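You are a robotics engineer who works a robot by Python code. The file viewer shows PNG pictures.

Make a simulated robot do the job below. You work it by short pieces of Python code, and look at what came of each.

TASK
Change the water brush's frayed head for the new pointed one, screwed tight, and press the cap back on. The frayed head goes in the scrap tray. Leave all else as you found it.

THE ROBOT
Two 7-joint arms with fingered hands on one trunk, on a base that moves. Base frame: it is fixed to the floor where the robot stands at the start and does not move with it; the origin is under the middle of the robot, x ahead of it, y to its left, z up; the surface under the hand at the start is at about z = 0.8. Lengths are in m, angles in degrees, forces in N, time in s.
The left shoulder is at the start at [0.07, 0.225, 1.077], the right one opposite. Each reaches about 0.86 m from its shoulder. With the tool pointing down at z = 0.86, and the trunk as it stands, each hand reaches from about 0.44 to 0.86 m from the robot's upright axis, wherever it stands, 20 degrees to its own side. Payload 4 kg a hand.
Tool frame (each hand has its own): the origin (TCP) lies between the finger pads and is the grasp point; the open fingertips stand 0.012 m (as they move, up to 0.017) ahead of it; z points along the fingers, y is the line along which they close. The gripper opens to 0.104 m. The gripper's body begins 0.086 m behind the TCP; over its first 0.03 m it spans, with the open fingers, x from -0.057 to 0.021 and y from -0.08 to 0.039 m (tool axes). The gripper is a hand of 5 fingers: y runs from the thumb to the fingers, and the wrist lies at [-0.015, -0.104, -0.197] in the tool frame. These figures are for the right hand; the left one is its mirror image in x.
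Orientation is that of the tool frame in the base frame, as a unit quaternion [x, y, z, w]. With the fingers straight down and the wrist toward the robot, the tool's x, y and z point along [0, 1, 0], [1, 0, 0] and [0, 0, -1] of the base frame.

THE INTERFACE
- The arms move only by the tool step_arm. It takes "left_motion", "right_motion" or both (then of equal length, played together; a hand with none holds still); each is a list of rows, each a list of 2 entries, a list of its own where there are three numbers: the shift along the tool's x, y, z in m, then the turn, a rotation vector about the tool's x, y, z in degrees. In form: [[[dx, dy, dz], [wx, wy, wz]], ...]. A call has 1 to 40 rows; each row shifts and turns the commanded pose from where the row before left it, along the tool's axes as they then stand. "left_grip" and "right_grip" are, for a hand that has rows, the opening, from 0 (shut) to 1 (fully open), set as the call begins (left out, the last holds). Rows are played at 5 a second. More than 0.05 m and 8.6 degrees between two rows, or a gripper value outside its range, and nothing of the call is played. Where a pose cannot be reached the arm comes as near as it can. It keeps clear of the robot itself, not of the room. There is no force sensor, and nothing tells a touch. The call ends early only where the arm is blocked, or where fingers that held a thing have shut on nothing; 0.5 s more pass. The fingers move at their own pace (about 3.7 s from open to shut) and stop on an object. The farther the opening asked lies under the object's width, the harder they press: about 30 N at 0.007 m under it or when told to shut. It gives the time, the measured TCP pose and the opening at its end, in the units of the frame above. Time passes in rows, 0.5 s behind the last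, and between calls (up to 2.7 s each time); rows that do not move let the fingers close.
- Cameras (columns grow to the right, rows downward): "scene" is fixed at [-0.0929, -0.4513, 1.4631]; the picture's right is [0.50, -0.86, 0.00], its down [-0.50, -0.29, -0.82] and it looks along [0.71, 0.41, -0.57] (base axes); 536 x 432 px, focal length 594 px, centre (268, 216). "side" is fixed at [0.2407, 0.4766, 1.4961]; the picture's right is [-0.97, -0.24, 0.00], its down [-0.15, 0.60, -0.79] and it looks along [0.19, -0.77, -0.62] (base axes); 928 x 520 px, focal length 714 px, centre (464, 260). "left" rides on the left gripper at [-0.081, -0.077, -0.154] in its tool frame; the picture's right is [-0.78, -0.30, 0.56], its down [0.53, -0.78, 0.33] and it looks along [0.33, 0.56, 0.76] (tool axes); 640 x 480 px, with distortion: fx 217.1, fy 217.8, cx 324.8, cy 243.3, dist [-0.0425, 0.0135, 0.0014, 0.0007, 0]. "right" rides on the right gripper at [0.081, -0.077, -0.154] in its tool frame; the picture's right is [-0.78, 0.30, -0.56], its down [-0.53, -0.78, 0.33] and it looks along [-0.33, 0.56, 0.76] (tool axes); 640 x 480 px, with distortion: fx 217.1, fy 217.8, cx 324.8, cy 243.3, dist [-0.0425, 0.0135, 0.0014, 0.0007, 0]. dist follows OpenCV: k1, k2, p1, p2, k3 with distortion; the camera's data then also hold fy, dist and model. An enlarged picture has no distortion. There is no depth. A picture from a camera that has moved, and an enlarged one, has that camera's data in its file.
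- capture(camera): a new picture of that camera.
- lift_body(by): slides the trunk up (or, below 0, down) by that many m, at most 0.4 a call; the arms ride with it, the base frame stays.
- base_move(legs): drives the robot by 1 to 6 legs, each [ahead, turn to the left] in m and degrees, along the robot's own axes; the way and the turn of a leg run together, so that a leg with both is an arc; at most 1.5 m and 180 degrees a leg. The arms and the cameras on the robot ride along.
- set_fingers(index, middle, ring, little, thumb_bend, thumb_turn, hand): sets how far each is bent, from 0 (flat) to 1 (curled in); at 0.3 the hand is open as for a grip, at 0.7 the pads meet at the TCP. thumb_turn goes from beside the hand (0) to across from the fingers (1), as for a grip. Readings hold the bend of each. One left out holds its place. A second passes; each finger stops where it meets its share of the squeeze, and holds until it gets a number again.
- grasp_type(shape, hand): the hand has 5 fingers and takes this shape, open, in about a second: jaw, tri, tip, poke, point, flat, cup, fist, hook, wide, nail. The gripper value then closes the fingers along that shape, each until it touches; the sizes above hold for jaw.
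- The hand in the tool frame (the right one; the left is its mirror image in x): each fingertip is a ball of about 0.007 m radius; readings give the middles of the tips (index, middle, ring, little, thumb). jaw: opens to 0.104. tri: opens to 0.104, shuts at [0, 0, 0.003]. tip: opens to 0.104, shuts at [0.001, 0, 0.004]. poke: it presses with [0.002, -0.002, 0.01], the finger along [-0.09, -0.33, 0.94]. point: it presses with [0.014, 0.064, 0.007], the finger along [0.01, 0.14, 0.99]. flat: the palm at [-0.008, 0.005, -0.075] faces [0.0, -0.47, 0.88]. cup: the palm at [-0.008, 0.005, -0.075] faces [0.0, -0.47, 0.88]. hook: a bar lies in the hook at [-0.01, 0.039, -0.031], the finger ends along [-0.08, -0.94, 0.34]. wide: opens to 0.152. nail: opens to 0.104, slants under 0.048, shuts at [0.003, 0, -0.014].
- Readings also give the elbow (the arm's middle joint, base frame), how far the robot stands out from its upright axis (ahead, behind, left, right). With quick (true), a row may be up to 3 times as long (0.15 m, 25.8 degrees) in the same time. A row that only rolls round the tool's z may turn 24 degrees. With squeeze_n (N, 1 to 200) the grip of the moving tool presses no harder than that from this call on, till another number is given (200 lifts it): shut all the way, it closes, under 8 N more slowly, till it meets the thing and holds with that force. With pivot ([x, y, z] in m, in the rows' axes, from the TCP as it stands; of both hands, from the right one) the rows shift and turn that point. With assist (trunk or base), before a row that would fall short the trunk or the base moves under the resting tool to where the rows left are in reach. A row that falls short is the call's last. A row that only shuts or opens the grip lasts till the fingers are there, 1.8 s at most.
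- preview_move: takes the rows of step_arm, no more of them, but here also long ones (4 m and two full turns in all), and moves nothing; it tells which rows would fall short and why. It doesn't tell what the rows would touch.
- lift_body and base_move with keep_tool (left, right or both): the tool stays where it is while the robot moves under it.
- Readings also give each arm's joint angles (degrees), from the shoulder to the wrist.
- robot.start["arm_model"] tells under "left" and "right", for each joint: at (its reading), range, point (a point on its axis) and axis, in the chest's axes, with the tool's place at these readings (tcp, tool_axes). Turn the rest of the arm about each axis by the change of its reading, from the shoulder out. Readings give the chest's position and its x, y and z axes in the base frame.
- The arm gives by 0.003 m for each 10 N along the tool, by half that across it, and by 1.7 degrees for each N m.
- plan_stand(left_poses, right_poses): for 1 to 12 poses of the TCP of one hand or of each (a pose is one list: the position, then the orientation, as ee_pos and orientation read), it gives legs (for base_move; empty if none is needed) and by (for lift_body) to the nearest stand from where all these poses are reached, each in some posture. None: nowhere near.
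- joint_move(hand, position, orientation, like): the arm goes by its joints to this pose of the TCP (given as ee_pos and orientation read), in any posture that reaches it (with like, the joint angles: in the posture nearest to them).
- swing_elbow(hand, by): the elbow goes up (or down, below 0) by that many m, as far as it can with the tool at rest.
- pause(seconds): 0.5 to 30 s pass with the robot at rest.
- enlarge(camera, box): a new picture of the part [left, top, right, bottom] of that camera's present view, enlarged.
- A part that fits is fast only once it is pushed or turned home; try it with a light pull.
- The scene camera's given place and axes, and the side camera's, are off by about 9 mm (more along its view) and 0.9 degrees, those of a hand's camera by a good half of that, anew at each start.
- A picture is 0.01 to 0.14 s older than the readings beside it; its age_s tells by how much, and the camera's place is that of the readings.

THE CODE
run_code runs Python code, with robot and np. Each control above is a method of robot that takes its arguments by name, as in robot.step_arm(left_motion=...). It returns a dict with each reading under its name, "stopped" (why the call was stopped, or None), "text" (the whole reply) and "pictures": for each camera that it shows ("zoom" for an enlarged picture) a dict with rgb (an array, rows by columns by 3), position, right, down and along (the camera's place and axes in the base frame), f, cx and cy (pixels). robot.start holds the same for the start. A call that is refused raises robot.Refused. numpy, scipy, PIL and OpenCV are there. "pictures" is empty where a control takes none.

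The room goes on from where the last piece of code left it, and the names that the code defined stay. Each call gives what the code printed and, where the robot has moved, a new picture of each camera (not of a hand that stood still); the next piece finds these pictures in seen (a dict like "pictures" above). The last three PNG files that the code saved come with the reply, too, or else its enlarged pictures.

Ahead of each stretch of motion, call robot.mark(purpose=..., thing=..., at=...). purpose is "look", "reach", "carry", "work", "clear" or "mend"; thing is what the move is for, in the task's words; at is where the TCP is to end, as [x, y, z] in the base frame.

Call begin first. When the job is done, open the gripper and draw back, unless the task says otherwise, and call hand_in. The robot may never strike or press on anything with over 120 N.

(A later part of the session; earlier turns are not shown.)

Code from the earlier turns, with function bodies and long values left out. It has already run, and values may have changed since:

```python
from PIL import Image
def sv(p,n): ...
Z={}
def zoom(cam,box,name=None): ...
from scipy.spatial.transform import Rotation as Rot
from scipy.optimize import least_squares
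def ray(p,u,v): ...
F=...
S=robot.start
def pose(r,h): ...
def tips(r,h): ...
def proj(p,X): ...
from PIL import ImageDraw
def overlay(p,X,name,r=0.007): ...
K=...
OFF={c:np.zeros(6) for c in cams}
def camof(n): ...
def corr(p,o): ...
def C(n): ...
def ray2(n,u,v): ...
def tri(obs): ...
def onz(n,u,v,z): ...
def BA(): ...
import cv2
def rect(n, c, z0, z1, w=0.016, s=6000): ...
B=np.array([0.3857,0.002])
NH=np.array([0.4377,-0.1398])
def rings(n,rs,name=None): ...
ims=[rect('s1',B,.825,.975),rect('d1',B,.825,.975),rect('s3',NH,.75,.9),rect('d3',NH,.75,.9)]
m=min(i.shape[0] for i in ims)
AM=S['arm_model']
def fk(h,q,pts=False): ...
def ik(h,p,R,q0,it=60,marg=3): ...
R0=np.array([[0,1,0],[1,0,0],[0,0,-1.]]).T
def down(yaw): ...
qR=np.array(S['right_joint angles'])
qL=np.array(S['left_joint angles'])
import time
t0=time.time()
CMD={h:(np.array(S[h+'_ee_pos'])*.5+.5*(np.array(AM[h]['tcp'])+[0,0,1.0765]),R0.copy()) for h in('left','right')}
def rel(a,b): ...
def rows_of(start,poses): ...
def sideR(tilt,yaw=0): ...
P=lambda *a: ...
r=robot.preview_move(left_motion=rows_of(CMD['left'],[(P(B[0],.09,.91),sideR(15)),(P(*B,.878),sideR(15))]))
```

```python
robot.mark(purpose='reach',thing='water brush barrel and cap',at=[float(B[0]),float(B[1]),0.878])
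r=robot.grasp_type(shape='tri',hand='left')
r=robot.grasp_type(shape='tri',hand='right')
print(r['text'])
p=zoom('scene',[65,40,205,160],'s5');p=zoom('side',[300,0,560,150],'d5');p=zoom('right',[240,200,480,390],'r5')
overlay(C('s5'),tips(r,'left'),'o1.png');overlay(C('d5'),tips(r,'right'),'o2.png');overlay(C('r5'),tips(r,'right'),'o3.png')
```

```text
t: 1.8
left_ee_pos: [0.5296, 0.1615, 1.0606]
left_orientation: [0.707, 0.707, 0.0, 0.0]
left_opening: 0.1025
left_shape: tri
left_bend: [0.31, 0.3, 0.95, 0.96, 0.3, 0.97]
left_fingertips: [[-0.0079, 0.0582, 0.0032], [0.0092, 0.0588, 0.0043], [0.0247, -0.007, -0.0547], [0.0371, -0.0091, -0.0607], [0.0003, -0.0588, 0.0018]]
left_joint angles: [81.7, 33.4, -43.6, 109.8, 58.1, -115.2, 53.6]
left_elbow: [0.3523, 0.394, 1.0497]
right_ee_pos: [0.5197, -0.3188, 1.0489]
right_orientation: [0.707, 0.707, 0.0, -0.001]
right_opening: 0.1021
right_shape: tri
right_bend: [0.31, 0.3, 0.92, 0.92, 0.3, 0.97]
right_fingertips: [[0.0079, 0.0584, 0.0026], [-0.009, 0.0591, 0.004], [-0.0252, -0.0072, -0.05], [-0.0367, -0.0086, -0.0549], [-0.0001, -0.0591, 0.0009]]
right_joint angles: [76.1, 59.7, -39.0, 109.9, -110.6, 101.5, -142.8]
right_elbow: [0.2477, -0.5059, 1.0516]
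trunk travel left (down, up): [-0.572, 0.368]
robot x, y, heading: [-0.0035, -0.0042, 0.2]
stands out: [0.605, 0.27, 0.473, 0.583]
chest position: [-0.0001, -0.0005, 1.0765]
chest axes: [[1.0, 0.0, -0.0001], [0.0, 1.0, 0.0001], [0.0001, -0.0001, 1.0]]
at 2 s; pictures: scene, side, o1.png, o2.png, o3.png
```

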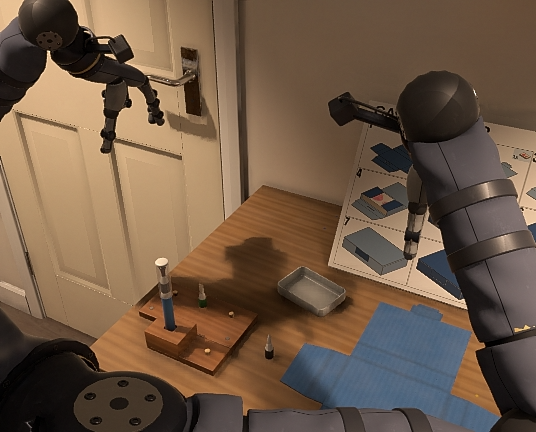

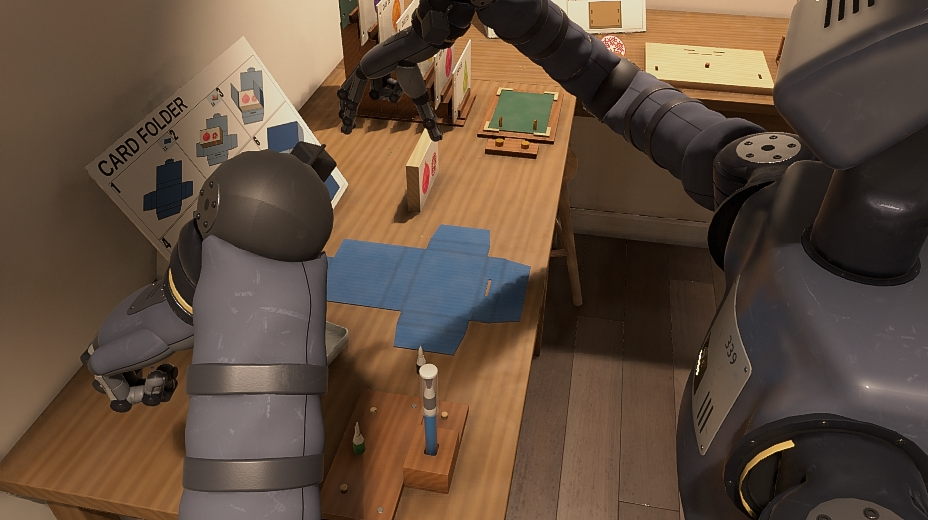

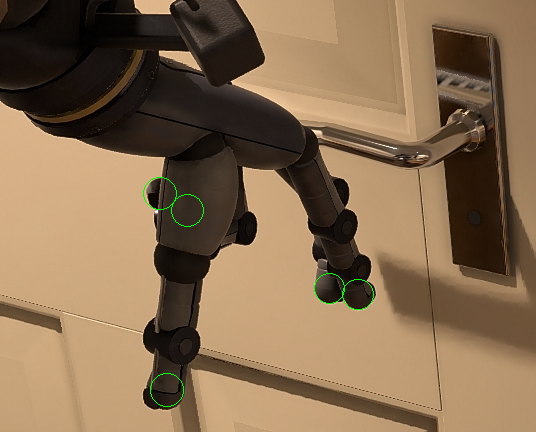

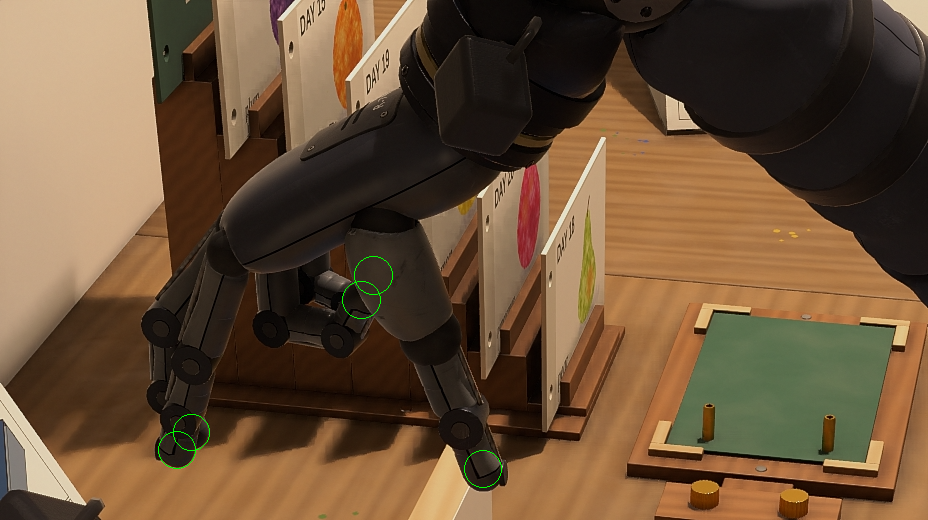

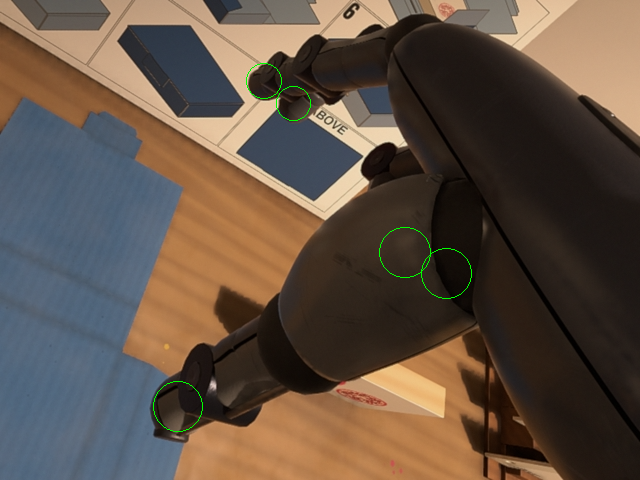

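```python
from scipy.spatial.transform import Slerp
LOG=[];LAST={}
def ease(n):
    t=np.arange(1,n+1)/n
    return 0.5*t+0.5*(3*t**2-2*t**3)
def line(a,b,n,via=None,e=True):
    ts=ease(n) if e else np.arange(1,n+1)/n
    rv=Rot.from_matrix(a[1].T@b[1]).as_rotvec();out=[]
    ctrl=[a[0]]+([] if via is None else list(via))+[b[0]]
    for t in ts:
        c=[np.array(x,float) for x in ctrl]
        while len(c)>1:c=[(1-t)*c[i]+t*c[i+1] for i in range(len(c)-1)]
        out.append((c[0],a[1]@Rot.from_rotvec(rv*t).as_matrix()))
    return out
def report(r,hs=('left','right')):
    print('t',r['t'],'stopped',r['stopped'],'chest',r['chest position'])
    for h in hs:
        p,R=pose(r,h)
        print(h,'pos',p,'d_cmd mm',np.round(1000*(p-CMD[h][0]),1),'dR',np.round(Rot.from_matrix(R.as_matrix()@CMD[h][1].T).as_rotvec(degrees=True),2),'open',r[h+'_opening'])
        T=np.array(r[h+'_fingertips'])*1000
        print('   tips',T[0],T[1],T[4],'q',r[h+'_joint angles'])
def go(left=None,right=None,lg=None,rg=None,check=True,quiet=False,**kw):
    global r
    a={}
    if left: a['left_motion']=rows_of(CMD['left'],left)
    if right: a['right_motion']=rows_of(CMD['right'],right)
    if check:
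        pv=robot.preview_move(**a)
        if 'every row is in reach' not in pv['text']: raise Exception(pv['text'])
    if lg is not None:a['left_grip']=lg
    if rg is not None:a['right_grip']=rg
    r=robot.step_arm(**a,**kw)
    if left:CMD['left']=left[-1]
    if right:CMD['right']=right[-1]
    LOG.append((dict(CMD),{k:v for k,v in r.items() if k!='pictures'}))
    if not quiet: report(r,[h for h,m in(('left',left),('right',right)) if m])
    if r['stopped']: print(r['text']); raise Exception('stopped: '+str(r['stopped']))
    return r
def mark(p,t,at): robot.mark(purpose=p,thing=t,at=[round(float(x),4) for x in at])
RL=sideR(10)
LG=P(*B,.878)-RL@P(0,0,.0035)
Lpre=(LG-RL@P(0,0,.03),RL)
Rpre=(P(*B,.985),down(0))
mark('reach','water brush barrel (left) and cap (right)',Rpre[0])
go(left=line(CMD['left'],Lpre,14,via=[P(.41,.15,.93)]),right=line(CMD['right'],Rpre,14,via=[P(.40,-.03,1.05)]),lg=.32,rg=.34)
print(r['text'])
```

```text
t 5.1 stopped None chest [-0.0001, -0.0002, 1.0765]
left pos [0.3856 0.0338 0.8821] d_cmd mm [-0.1 -1.2 -1.7] dR [ 0.21  0.01 -0.11] open 0.0316
   tips [-8.2 22.6  4.5] [ 8.2 24.4  4.2] [ -0.2 -24.2   3.3] q [0.9, 50.1, -32.3, 136.7, 38.1, -19.4, 87.7]
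right pos [0.3854 0.0019 0.9842] d_cmd mm [-0.3 -0.1 -0.8] dR [0.08 0.08 0.  ] open 0.0359
   tips [ 8.4 24.   4.2] [-9.1 23.8  4.4] [ -0.5 -25.5   3.7] q [112.7, 18.7, -86.8, 127.9, -101.6, 97.1, -71.9]
t: 5.1
left_ee_pos: [0.3856, 0.0338, 0.8821]
left_orientation: [0.543, 0.542, -0.454, 0.453]
left_opening: 0.0316
left_shape: tri
left_bend: [0.57, 0.57, 0.95, 0.96, 0.58, 1.0]
left_fingertips: [[-0.0082, 0.0226, 0.0045], [0.0082, 0.0244, 0.0042], [0.0247, -0.007, -0.0547], [0.0362, -0.0091, -0.0606], [-0.0002, -0.0242, 0.0033]]
left_joint angles: [0.9, 50.1, -32.3, 136.7, 38.1, -19.4, 87.7]
left_elbow: [0.0884, 0.4724, 0.8585]
right_ee_pos: [0.3854, 0.0019, 0.9842]
right_orientation: [0.707, 0.707, 0.0, -0.001]
right_opening: 0.0359
right_shape: tri
right_bend: [0.57, 0.57, 0.95, 0.96, 0.56, 1.0]
right_fingertips: [[0.0084, 0.024, 0.0042], [-0.0091, 0.0238, 0.0044], [-0.0252, -0.0074, -0.0546], [-0.0363, -0.008, -0.0618], [-0.0005, -0.0255, 0.0037]]
right_joint angles: [112.7, 18.7, -86.8, 127.9, -101.6, 97.1, -71.9]
right_elbow: [0.3635, -0.3118, 1.2034]
left joints allow a turn about the tool's z of: [360.0, -120.0]
right joints allow a turn about the tool's z of: [310.0, -80.0]
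trunk travel left (down, up): [-0.572, 0.368]
robot x, y, heading: [-0.0035, -0.0042, 0.2]
stands out: [0.448, 0.27, 0.547, 0.375]
chest position: [-0.0001, -0.0002, 1.0765]
chest axes: [[1.0, 0.0, -0.0002], [0.0, 1.0, -0.0002], [0.0002, 0.0002, 1.0]]
at 5 s; pictures: scene, right, left, side
```

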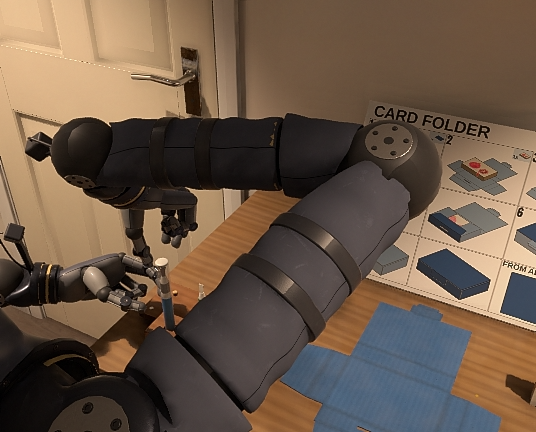

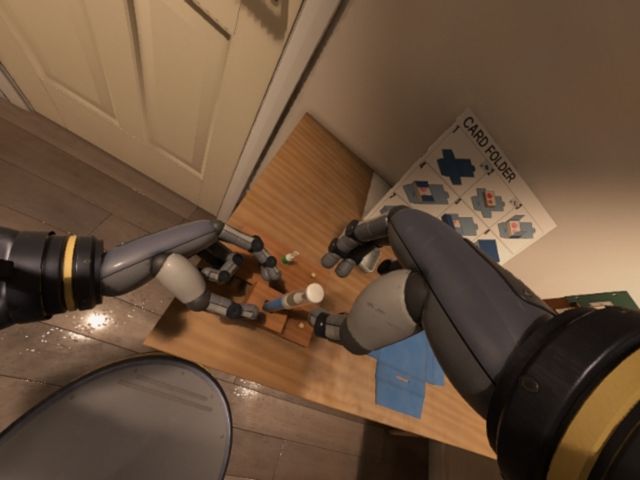

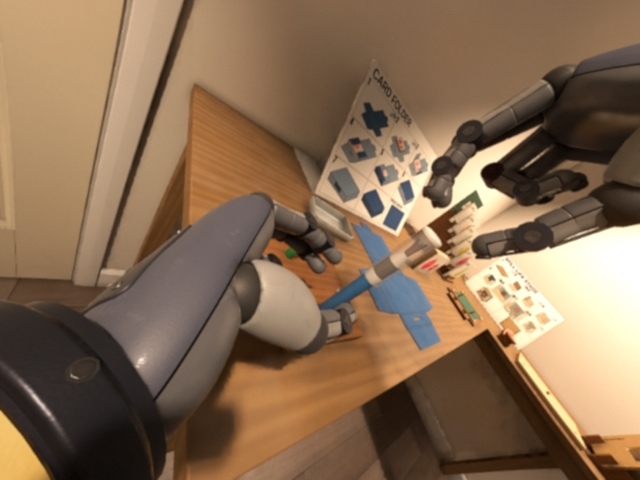

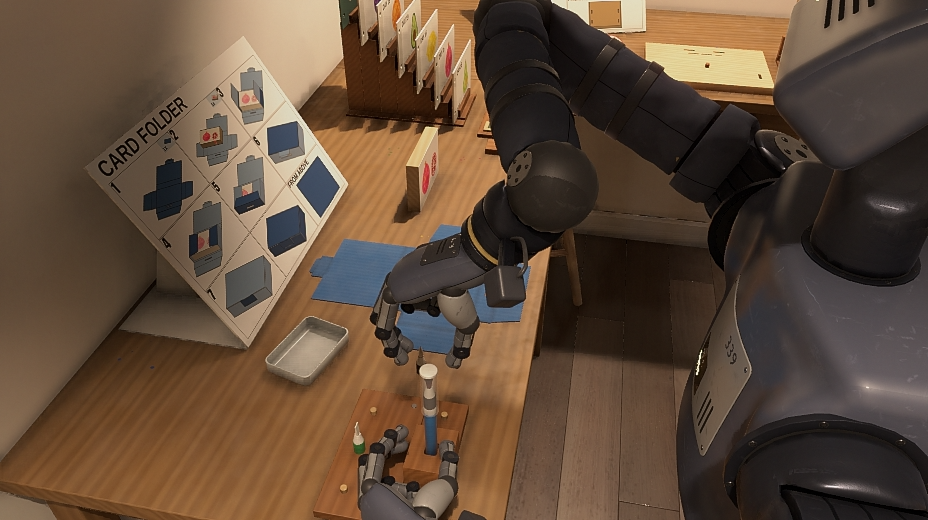

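```python
r=robot.capture(camera='side');report(r) if 'left_ee_pos' in r else print(r.keys())
if 'left_ee_pos' not in r: r=LOG[-1][1]
r1_=r
T=np.r_[tips(r,'left')[[0,1,4]],tips(r,'right')[[0,1,4]]]
def ov(n,X,rs=(),name=None,rad=.007):
    p=C(n);im=Image.fromarray(rings(n,rs));d=ImageDraw.Draw(im)
    for x in X:
        v=x-p['position'];v/=np.linalg.norm(v);a=np.cross(v,[.3,.5,.8]);a/=np.linalg.norm(a);b=np.cross(v,a)
        t=np.linspace(0,2*np.pi,33)[:-1,None]
        for u,w in proj(p,x+rad*(a*np.cos(t)+b*np.sin(t))): d.point((u,w),fill=(0,255,255))
    im.save(name or 'o_'+n+'.png')
capr=[(B,.961,.008),(B,.958,.00915),(B,.900,.00915),(B,.908,.0065),(B,.925,.0065)]
zoom('side',[320,335,530,490],'d6');zoom('left',[295,165,515,335],'l6');zoom('right',[220,235,370,350],'r6');zoom('scene',[100,230,225,335],'s6')
for n in['d6','l6','r6']: ov(n,T,capr);print(n,np.round(proj(C(n),T)).tolist(),proj(C(n),P(*B,.961)))
```

```text
dict_keys(['stopped', 'text', 'taken', 'pictures'])
d6 [[390.0, 325.0], [384.0, 365.0], [535.0, 376.0], [388.0, 79.0], [406.0, 38.0], [560.0, 84.0]] [[475.5323 117.2288]]
l6 [[130.0, 261.0], [86.0, 283.0], [162.0, 418.0], [414.0, 76.0], [433.0, 101.0], [561.0, 233.0]] [[411.5589 197.4275]]
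r6 [[233.0, 163.0], [208.0, 164.0], [139.0, 313.0], [452.0, 105.0], [511.0, 145.0], [413.0, 337.0]] [[403.3266 232.3506]]
at 5 s; pictures: o_d6.png, o_l6.png, o_r6.png
```

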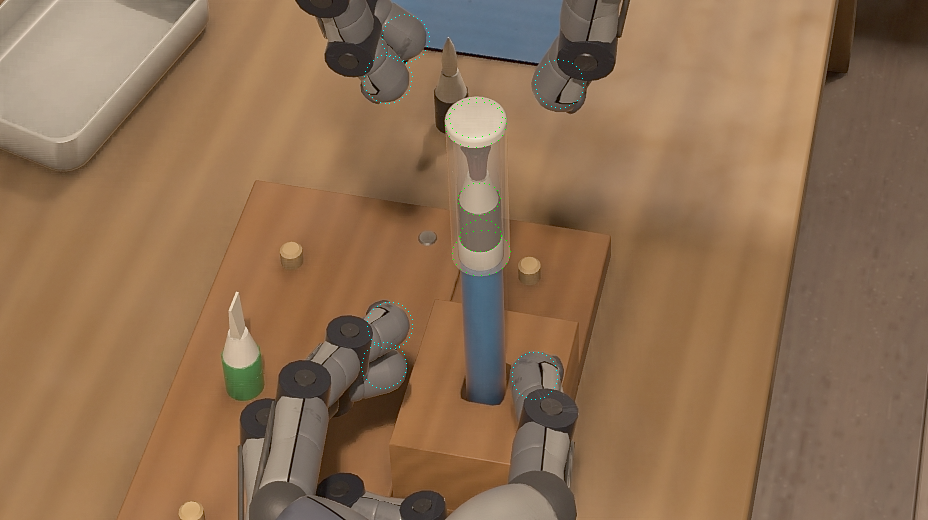

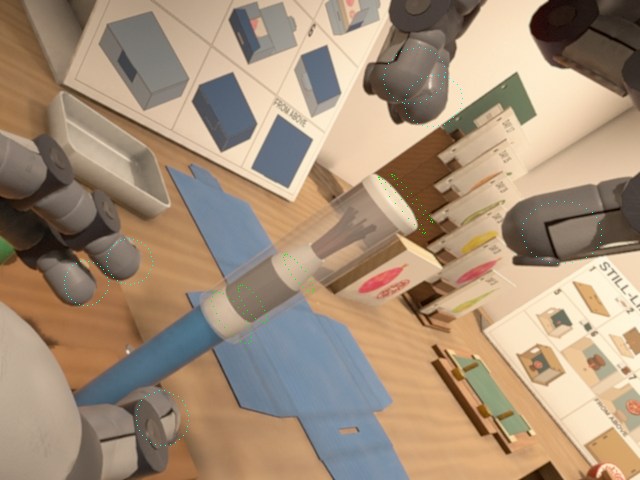

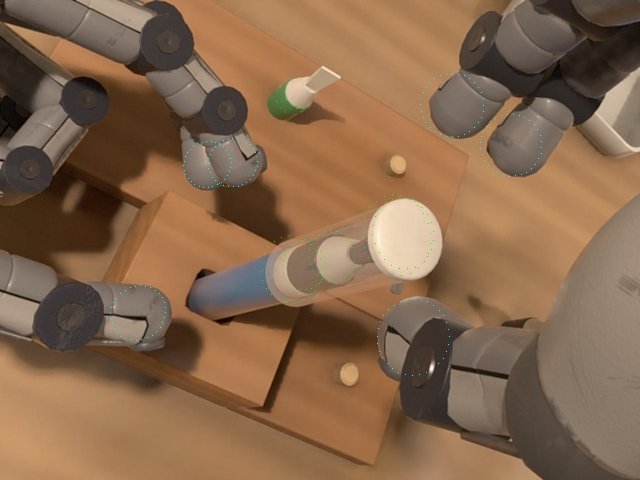

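```python
zoom('side',[225,165,545,365],'d7');zoom('left',[300,180,460,360],'l7')
ov('s6',T,capr);print(np.round(proj(C('s6'),T)))
```

```text
[[268. 230.]
 [269. 258.]
 [182. 319.]
 [284.  42.]
 [324.  58.]
 [210. 126.]]
at 5 s; pictures: d7.png, l7.png, o_s6.png
```

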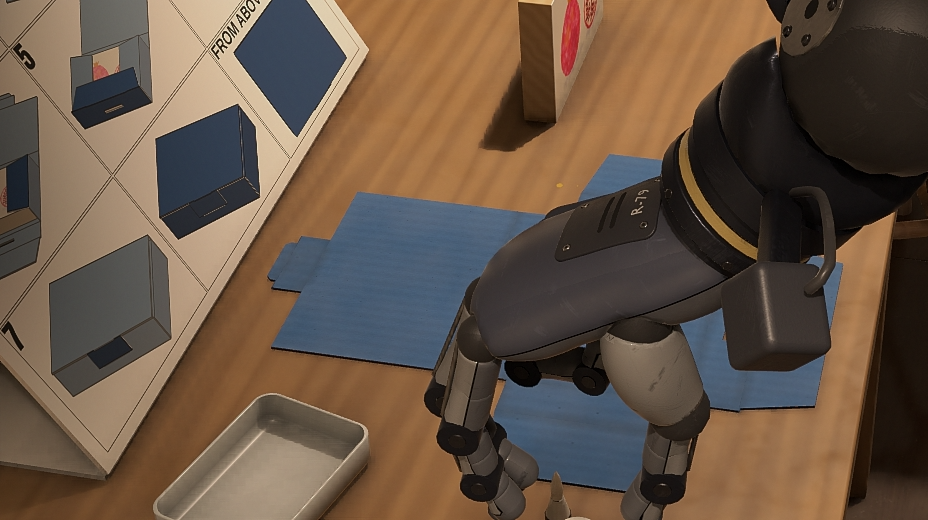

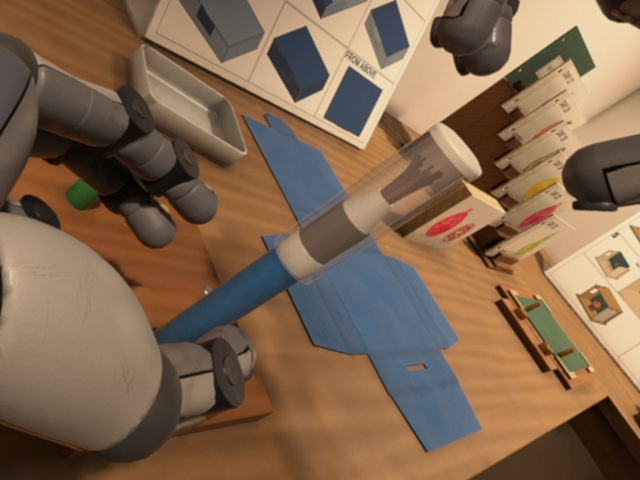

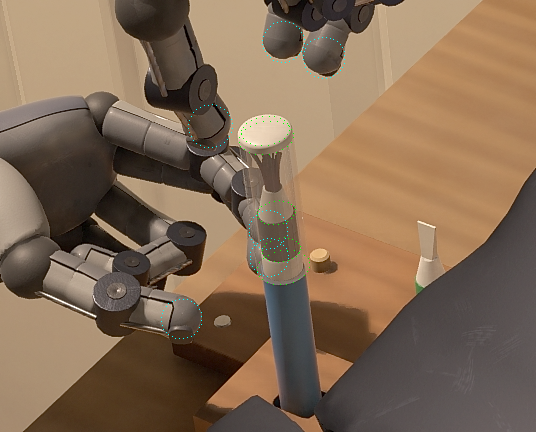

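```python
F['captop']+=[('l6',394,200),('r6',407,237)]
F['pegA']+=[('r6',398,164)];F['pegB']+=[('r6',350,374)];F['blk2']+=[('r6',265,407)]
F['card1']+=[('l7',313,344)];F['card2']+=[('l7',261,237)]
F['card3']=[('l7',243,115),('d7',271,347),('rf',22,97)]
F['sq1']=[('d7',298,137),('l7',324,120),('rf',236,152)]
F['sq2']=[('d7',346,57),('l7',359,137),('rf',311,198)]
F['card4']=[('d7',816,406),('l7',428,452)]
F['brd']=[('l7',272,412),('r6',373,464),('d6',611,235)]
F['blk4']=[('r6',164,192),('d2',272,314)]
F.pop('greentip')
K+=[('l6',118,257,T[0]),('l6',73,281,T[1]),('l6',541,231,T[5]),('r6',458,108,T[3]),('r6',514,148,T[4]),('r6',411,333,T[5]),
('r6',235,161,T[0]),('r6',207,165,T[1]),('r6',145,312,T[2]),
('d6',387,324,T[0]),('d6',384,365,T[1]),('d6',535,377,T[2]),('d6',385,78,T[3]),('d6',402,37,T[4]),('d6',558,83,T[5]),
('s6',181,316,T[2]),('s6',283,39,T[3]),('s6',322,55,T[4])]
BA()
```

```text
scene [ -1.12    -0.7539 -15.2435] [ 1.2641 -0.0886  0.2886]
side [1.4062 5.4899 4.7456] [-0.0338  0.4793  0.2384]
left [-5.8321  2.0948 13.6392] [-0.0253 -0.1233  0.2857]
right [-2.7783 -1.0372  2.038 ] [ 0.2732 -0.3836 -0.0535]
known res [-0.2  0.  -0.4 -0.7 -0.8 -0.8  1.1 -1.4 -1.  -0.9  1.4 -0.2  1.4 -1.8
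  0.4  0.4 -1.5  0.7 -1.3 -0.1 -0.5  0.2 -1.   0.2  1.1  0.7  0.7  0.4
  1.5 -0.6 -1.1  0.6 -1.4 -0.3 -2.   0.4 -0.5 -1.2 -3.  -2.4  1.6  0.9
  2.5  0.1  0.9 -0.3 -0.6 -0.6 -0.  -0.6  1.3  0.7 -0.2  0.7  0.4  0.
 -1.4  0.4  0.7  0.4 -0.2  0.  -0.4 -0.3  0.6  0.5  0.9  0.5  0.2  0.5
 -0.2  0.  -0.2  0.1  0.3  0.1]
captop [0.3857 0.0011 0.9597] [0.5, 0.3, 0.6, 0.3]
newtip [ 0.4383 -0.1401  0.8446] [0.2, 0.2, 0.3]
pegA [ 0.4726 -0.0513  0.8169] [0.1, 0.6, 0.6, 0.8, 0.6]
screwA [ 0.4288 -0.0722  0.8104] [0.3, 0.4, 0.6]
pegB [ 0.3877 -0.0639  0.8172] [0.2, 0.4, 0.6]
screwB [0.4236 0.0727 0.8107] [0.2, 0.2, 0.3]
pegC [0.4693 0.0589 0.8166] [0.2, 0.2, 0.3]
blk1 [0.36   0.0301 0.8339] [0.5, 0.2, 0.7]
blk2 [ 0.3617 -0.0299  0.8348] [0.4, 0.9, 1.2]
blk3 [ 0.4115 -0.0278  0.834 ] [0.2, 0.1, 0.3]
card1 [ 0.4053 -0.1776  0.7988] [0.2, 0.9, 0.8]
card2 [ 0.4882 -0.175   0.7984] [0.7, 0.4, 0.4, 0.7]
card3 [ 0.6348 -0.2403  0.7998] [0.4, 0.3, 0.6]
sq1 [ 0.6907 -0.422   0.8121] [0.2, 0.8, 0.6]
sq2 [ 0.6934 -0.5142  0.8143] [0.7, 0.4, 0.4]
card4 [ 0.3294 -0.2646  0.7981] [0.6, 0.6]
brd [ 0.3648 -0.0918  0.8063] [0.3, 0.2, 0.6]
blk4 [0.4095 0.032  0.8334] [0.2, 0.2]
at 5 s; pictures: none, as the robot has not moved
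```

```python
K=[k for k in K if not(k[0]=='lf' and k[1]==432)]
import io,contextlib
with contextlib.redirect_stdout(io.StringIO()): BA()
print(OFF,tri(F['captop']))
B=P(.3857,.0012)
LG=P(*B,.878)-RL@P(0,0,.004)+P(0,.0008,0)
RG=P(*B,.9535)-down(0)@P(-.0004,.0008,0)
mark('reach','water brush barrel (left) and cap (right)',RG)
go(left=line(CMD['left'],(LG,RL),5),right=line(CMD['right'],(RG,down(0)),5),lg=.24,rg=.28)
mark('reach','water brush barrel',LG)
go(left=[CMD['left']]*2,lg=0,squeeze_n=15,check=False)
def allT(): return np.r_[tips(r,'left')[[0,1,4]],tips(r,'right')[[0,1,4]]]
capr=[(B,.960,.008),(B,.957,.00915),(B,.899,.00915),(B,.907,.0065),(B,.924,.0065)]
def views(tag,rs=(),which='dlr',boxes={}):
    bx={'d':('side',[350,345,510,465]),'l':('left',[290,190,450,330]),'r':('right',[240,235,390,350]),'s':('scene',[115,235,215,335])}
    for w in which:
        n=w+tag;Z[n]=robot.enlarge(camera=bx[w][0],box=boxes.get(w,bx[w][1]))['pictures']['zoom'];ov(n,allT(),rs)
views('8',capr)
```

```text
{'scene': array([-0.001 , -0.0012, -0.0154,  0.0215, -0.0017,  0.0054]), 'side': array([ 0.0015,  0.0048,  0.0046, -0.0013,  0.0083,  0.0034]), 'left': array([-0.0052,  0.0022,  0.013 , -0.0006, -0.0042,  0.0049]), 'right': array([-0.0028, -0.0011,  0.002 ,  0.0045, -0.0069, -0.0011])} (array([0.3855, 0.0011, 0.9599]), [0.4, 0.3, 0.5, 0.2])
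t 6.4 stopped None chest [-0.0001, -0.0005, 1.0765]
left pos [0.3858 0.0053 0.8798] d_cmd mm [ 0.1 -0.6  1.1] dR [ 0.26  0.19 -0.16] open 0.0249
   tips [-9.4 18.6  3.8] [ 9.  20.7  4.3] [  0.2 -21.2   2.4] q [1.8, 42.4, -34.4, 136.1, 33.7, -24.8, 86.9]
right pos [0.3856 0.0015 0.9536] d_cmd mm [ 0.7 -0.1  0.1] dR [0.08 0.08 0.  ] open 0.027
   tips [ 7.8 20.9  3.6] [-8.3 21.5  3.3] [  0.5 -21.8   2.6] q [109.7, 18.2, -90.4, 129.8, -106.4, 96.0, -69.2]
t 8.3 stopped None chest [-0.0001, -0.0002, 1.0765]
left pos [0.3857 0.0058 0.8794] d_cmd mm [ 0.  -0.1  0.7] dR [ 0.33  0.12 -0.1 ] open 0.0059
   tips [-9.   7.4  4.4] [7.7 9.4 4.7] [  0.1 -12.7   3.1] q [1.7, 42.4, -34.3, 136.1, 33.6, -24.9, 86.9]
at 8 s; pictures: scene, right, left, side, o_d8.png, o_l8.png, o_r8.png
```

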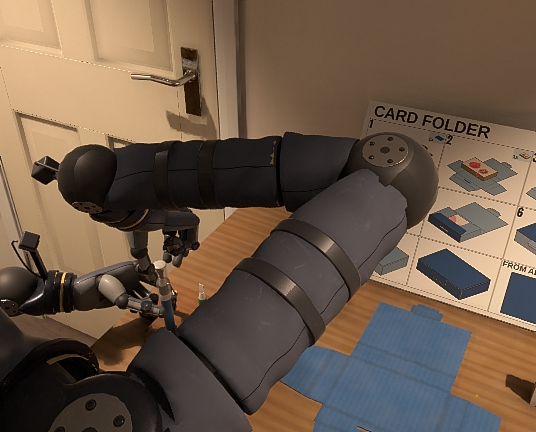

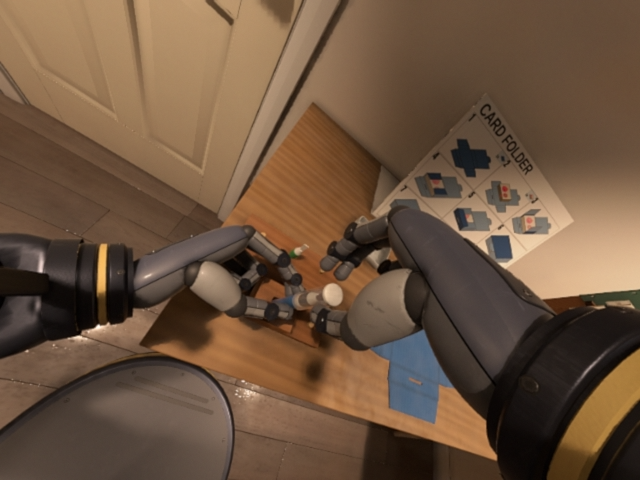

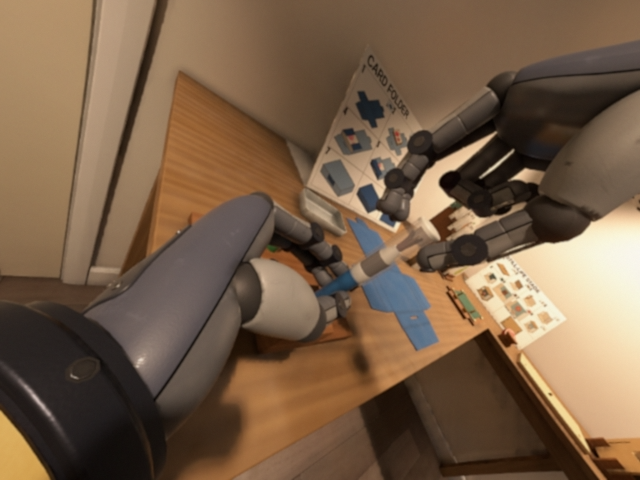

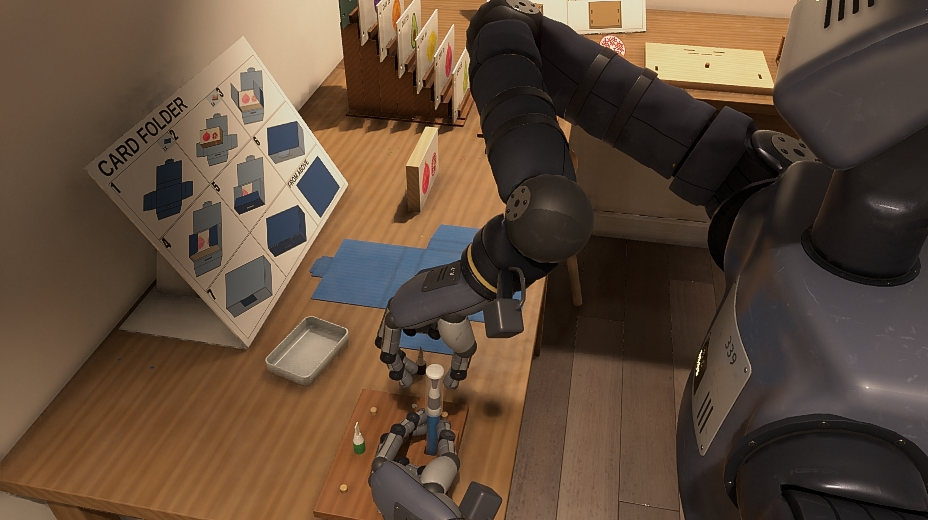

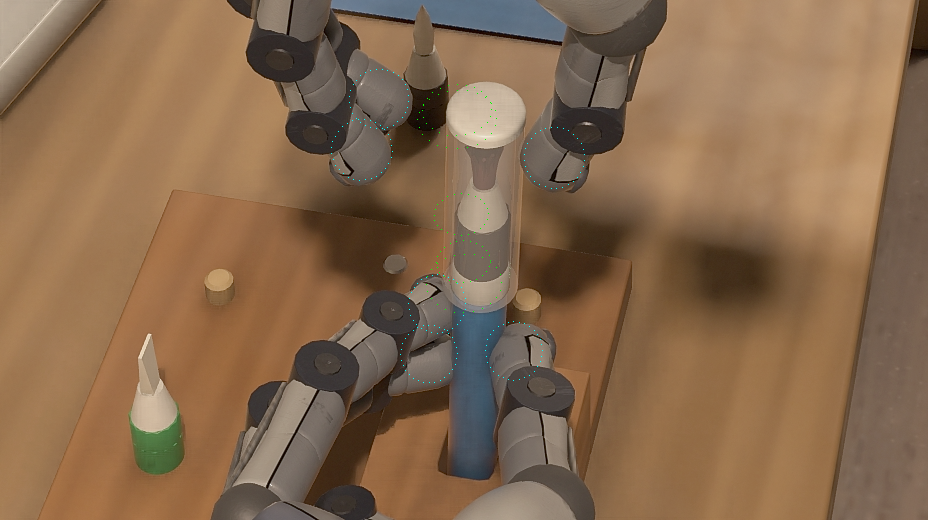

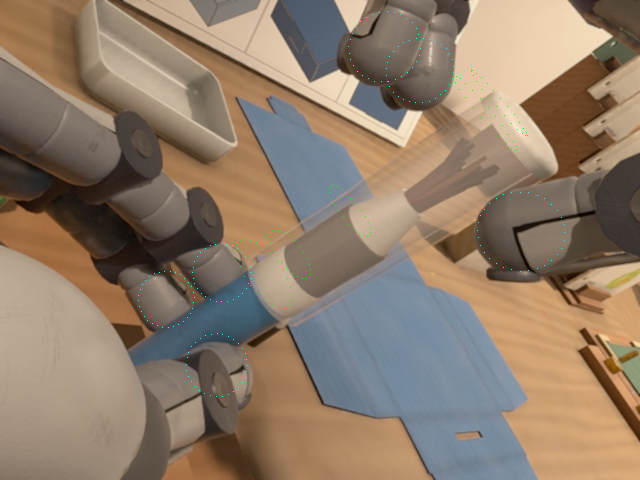

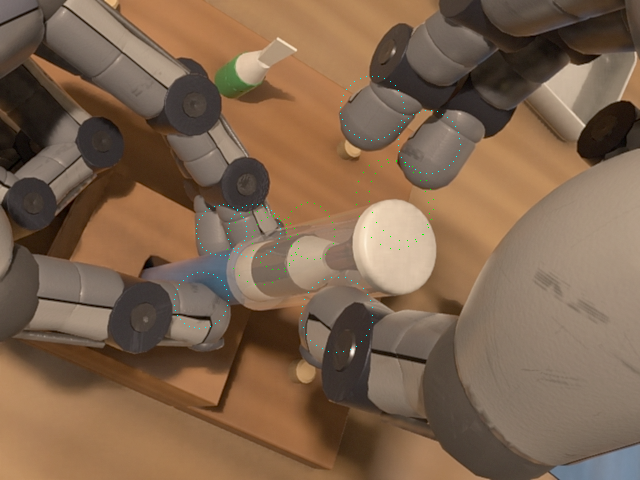

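```python
a,e=tri([('d8',487,110),('r8',400,245),('l8',526,135)]);print(a,e)
b,e=tri([('d8',481,278),('r8',258,273),('l8',268,296)]);print(b,e)
d=(a-b)/np.linalg.norm(a-b);print(d,np.degrees(d[:2]))
for z in(.879,.835,.803):print(b+d*(z-b[2])/d[2])
print(allT())
zoom('side',[395,400,480,465],'d9');zoom('scene',[120,255,200,335],'s9');zoom('right',[255,270,325,335],'r9')
```

```text
[ 0.3781 -0.0013  0.9597] [1.0, 0.9, 0.3]
[ 0.382  -0.0029  0.8954] [1.1, 1.2, 0.4]
[-0.0598  0.0257  0.9979] [-3.4279  1.4746]
[ 0.383  -0.0034  0.879 ]
[ 0.3856 -0.0045  0.835 ]
[ 0.3875 -0.0053  0.803 ]
[[ 0.3931 -0.0002  0.8874]
 [ 0.3951  0.0025  0.871 ]
 [ 0.373   0.0028  0.8788]
 [ 0.4065  0.0095  0.9501]
 [ 0.4071 -0.0066  0.9504]
 [ 0.3624  0.0015  0.9499]]
at 8 s; pictures: d9.png, s9.png, r9.png
```

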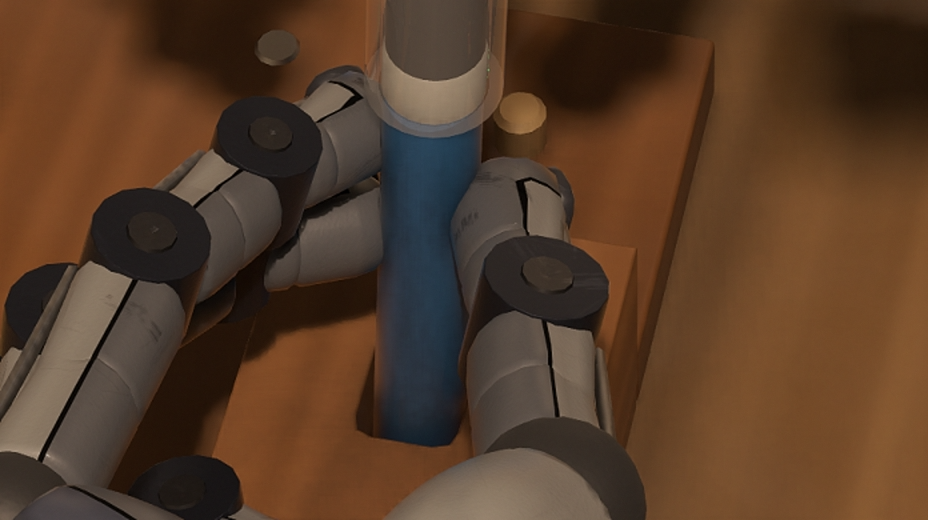

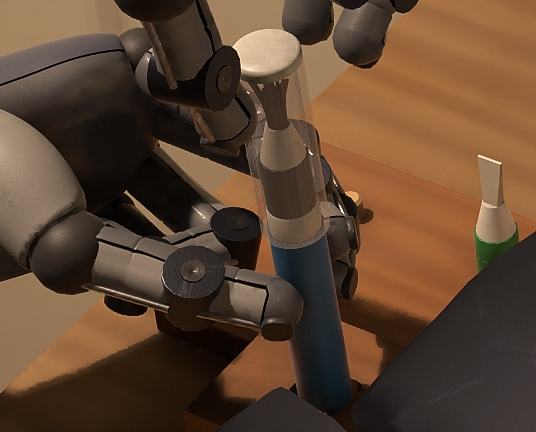

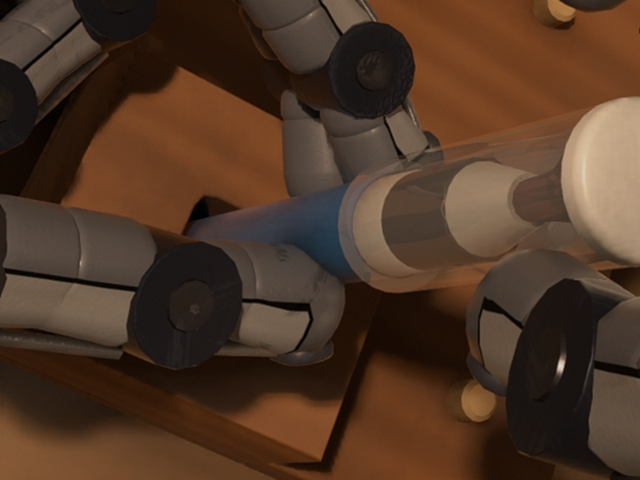

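```python
def axis(obs,zs=(.803,.835,.879,.907,.96)):
    # obs: points on the image of the axis
    def res(x):
        a=P(x[0],x[1],.9);d=P(x[2],x[3],1);out=[]
        for n,u,v in obs:
            o,w=ray2(n,u,v);m=np.cross(w,d);out.append(1000*(a-o)@m/np.linalg.norm(m))
        return out
    s=least_squares(res,[*B,0,0]);x=s.x
    print('lean deg',np.degrees(x[2:]),'res',np.round(s.fun,2))
    for z in zs:print('  z',z,x[:2]+x[2:]*(z-.9))
    return x
axis([('d8',486.5,115),('d8',480,312),('d8',471.5,460),('s9',271,57),('s9',300,255),('s9',323,385)])
axis([('d1',433.5,76),('d1',441.5,295),('d1',447,440),('s1',229,61),('s1',253,238),('s1',270,365)])
print(tri([('d8',219,279),('r8',352,148)]),tri([('d8',527,298),('r8',304,371)]),proj(C('d8'),tri(F['pegA'])[0]),proj(C('d8'),tri(F['pegB'])[0]))
```

```text
lean deg [-2.7661 -1.3084] res [ 0.15 -0.34  0.18 -0.17  0.41 -0.24]
  z 0.803 [0.3865 0.0024]
  z 0.835 [0.3849 0.0016]
  z 0.879 [0.3828 0.0006]
  z 0.907 [ 0.3815 -0.    ]
  z 0.96 [ 0.3789 -0.0012]
lean deg [-0.1454 -0.0329] res [-0.01  0.02 -0.01  0.01 -0.03  0.01]
  z 0.803 [0.3858 0.0015]
  z 0.835 [0.3857 0.0015]
  z 0.879 [0.3856 0.0015]
  z 0.907 [0.3855 0.0015]
  z 0.96 [0.3854 0.0014]
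(array([ 0.4752, -0.0567,  0.8087]), [0.2, 0.2]) (array([ 0.3879, -0.0676,  0.8115]), [0.8, 0.8]) [[220.0749 276.8046]] [[527.413  296.5953]]
at 8 s; pictures: none, as the robot has not moved
```

```python
def rigid(c,piv,shift,rv):
    R=Rot.from_rotvec(rv,degrees=True).as_matrix()
    return (piv+R@(c[0]-piv)+shift,R@c[1])
t=rigid(CMD['left'],P(.3828,.0006,.879),P(.0029,.0008,0),P(-1.3,2.7,0))
mark('work','water brush barrel, hold it upright',t[0])
go(left=line(CMD['left'],t,2))
views('10',capr,'dsl',{'s':[120,255,200,335]})
```

```text
t 9.0 stopped None chest [-0.0, -0.0002, 1.0765]
left pos [0.3886 0.0063 0.8781] d_cmd mm [ 0.  -0.4 -0.3] dR [ 0.36 -0.05 -0.12] open 0.0053
   tips [-9.   7.4  4.4] [7.7 9.4 4.7] [  0.5 -14.2   2.6] q [2.3, 42.5, -34.3, 135.5, 35.8, -25.1, 88.1]
at 9 s; pictures: scene, left, side, o_d10.png, o_s10.png, o_l10.png
```

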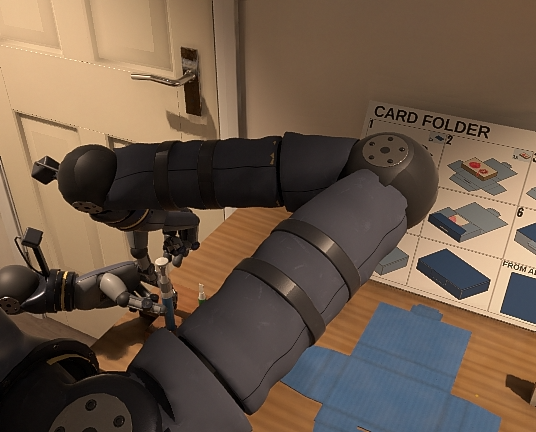

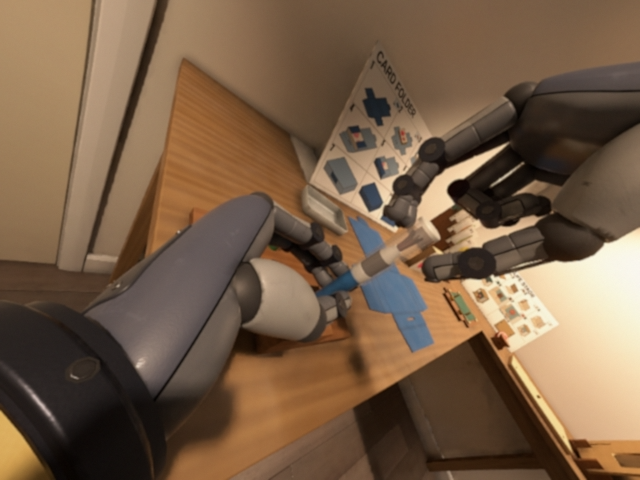

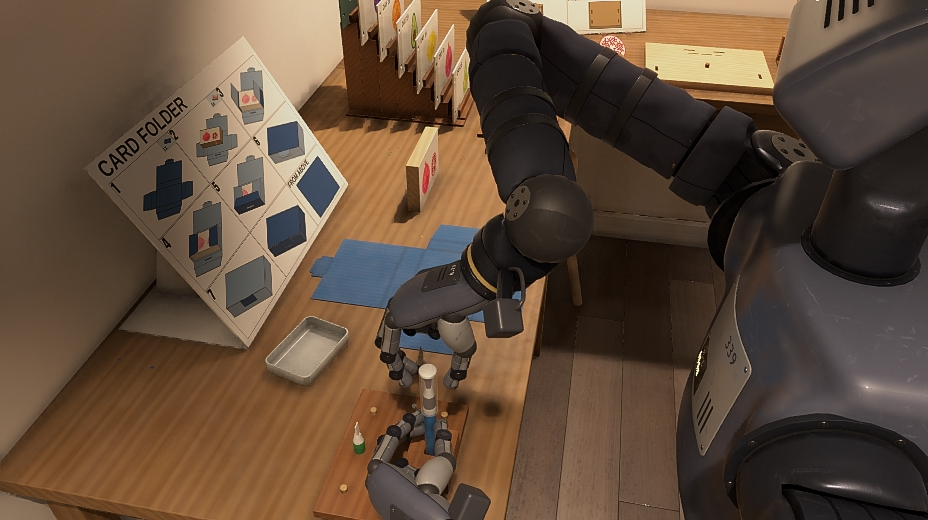

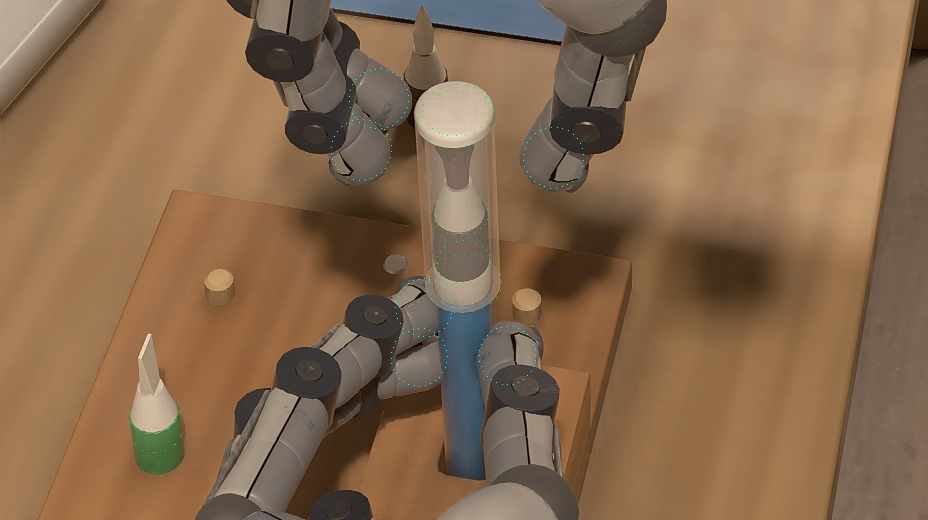

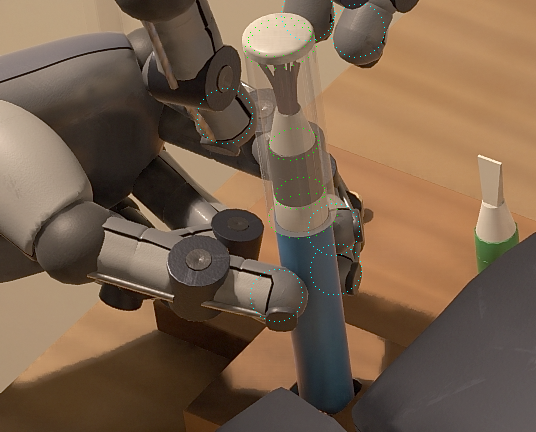

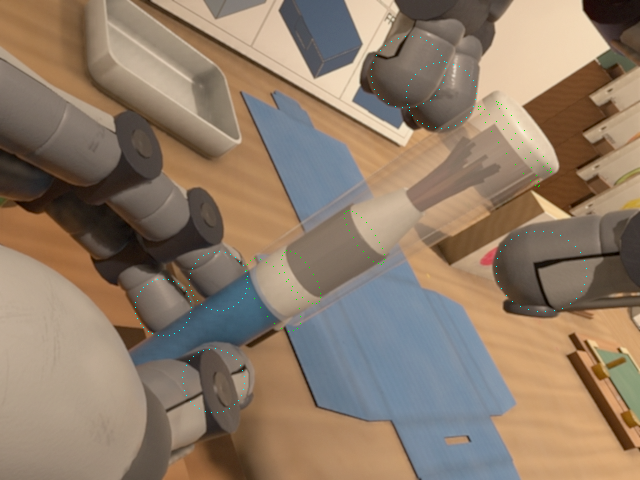

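```python
mark('reach','cap',CMD['right'][0])
go(right=[CMD['right']]*2,rg=0,squeeze_n=14,check=False)
report(r,['left'])
views('11',capr,'dsl',{'s':[120,255,200,335]})
```

```text
t 10.7 stopped None chest [-0.0001, -0.0002, 1.0765]
right pos [0.3856 0.0016 0.9536] d_cmd mm [0.7 0.  0.1] dR [0.08 0.08 0.  ] open 0.0079
   tips [ 9.6 11.2  5.3] [-8.4 11.3  4.3] [  0.1 -13.9   3. ] q [109.7, 18.2, -90.4, 129.9, -106.4, 96.0, -69.1]
t 10.7 stopped None chest [-0.0001, -0.0002, 1.0765]
left pos [0.3885 0.0065 0.8784] d_cmd mm [-0.1 -0.2 -0. ] dR [ 0.24 -0.16 -0.13] open 0.0053
   tips [-9.   7.4  4.4] [7.7 9.4 4.7] [  0.5 -14.2   2.6] q [2.3, 42.5, -34.2, 135.6, 35.7, -25.2, 88.1]
at 11 s; pictures: scene, right, side, o_d11.png, o_s11.png, o_l11.png
```

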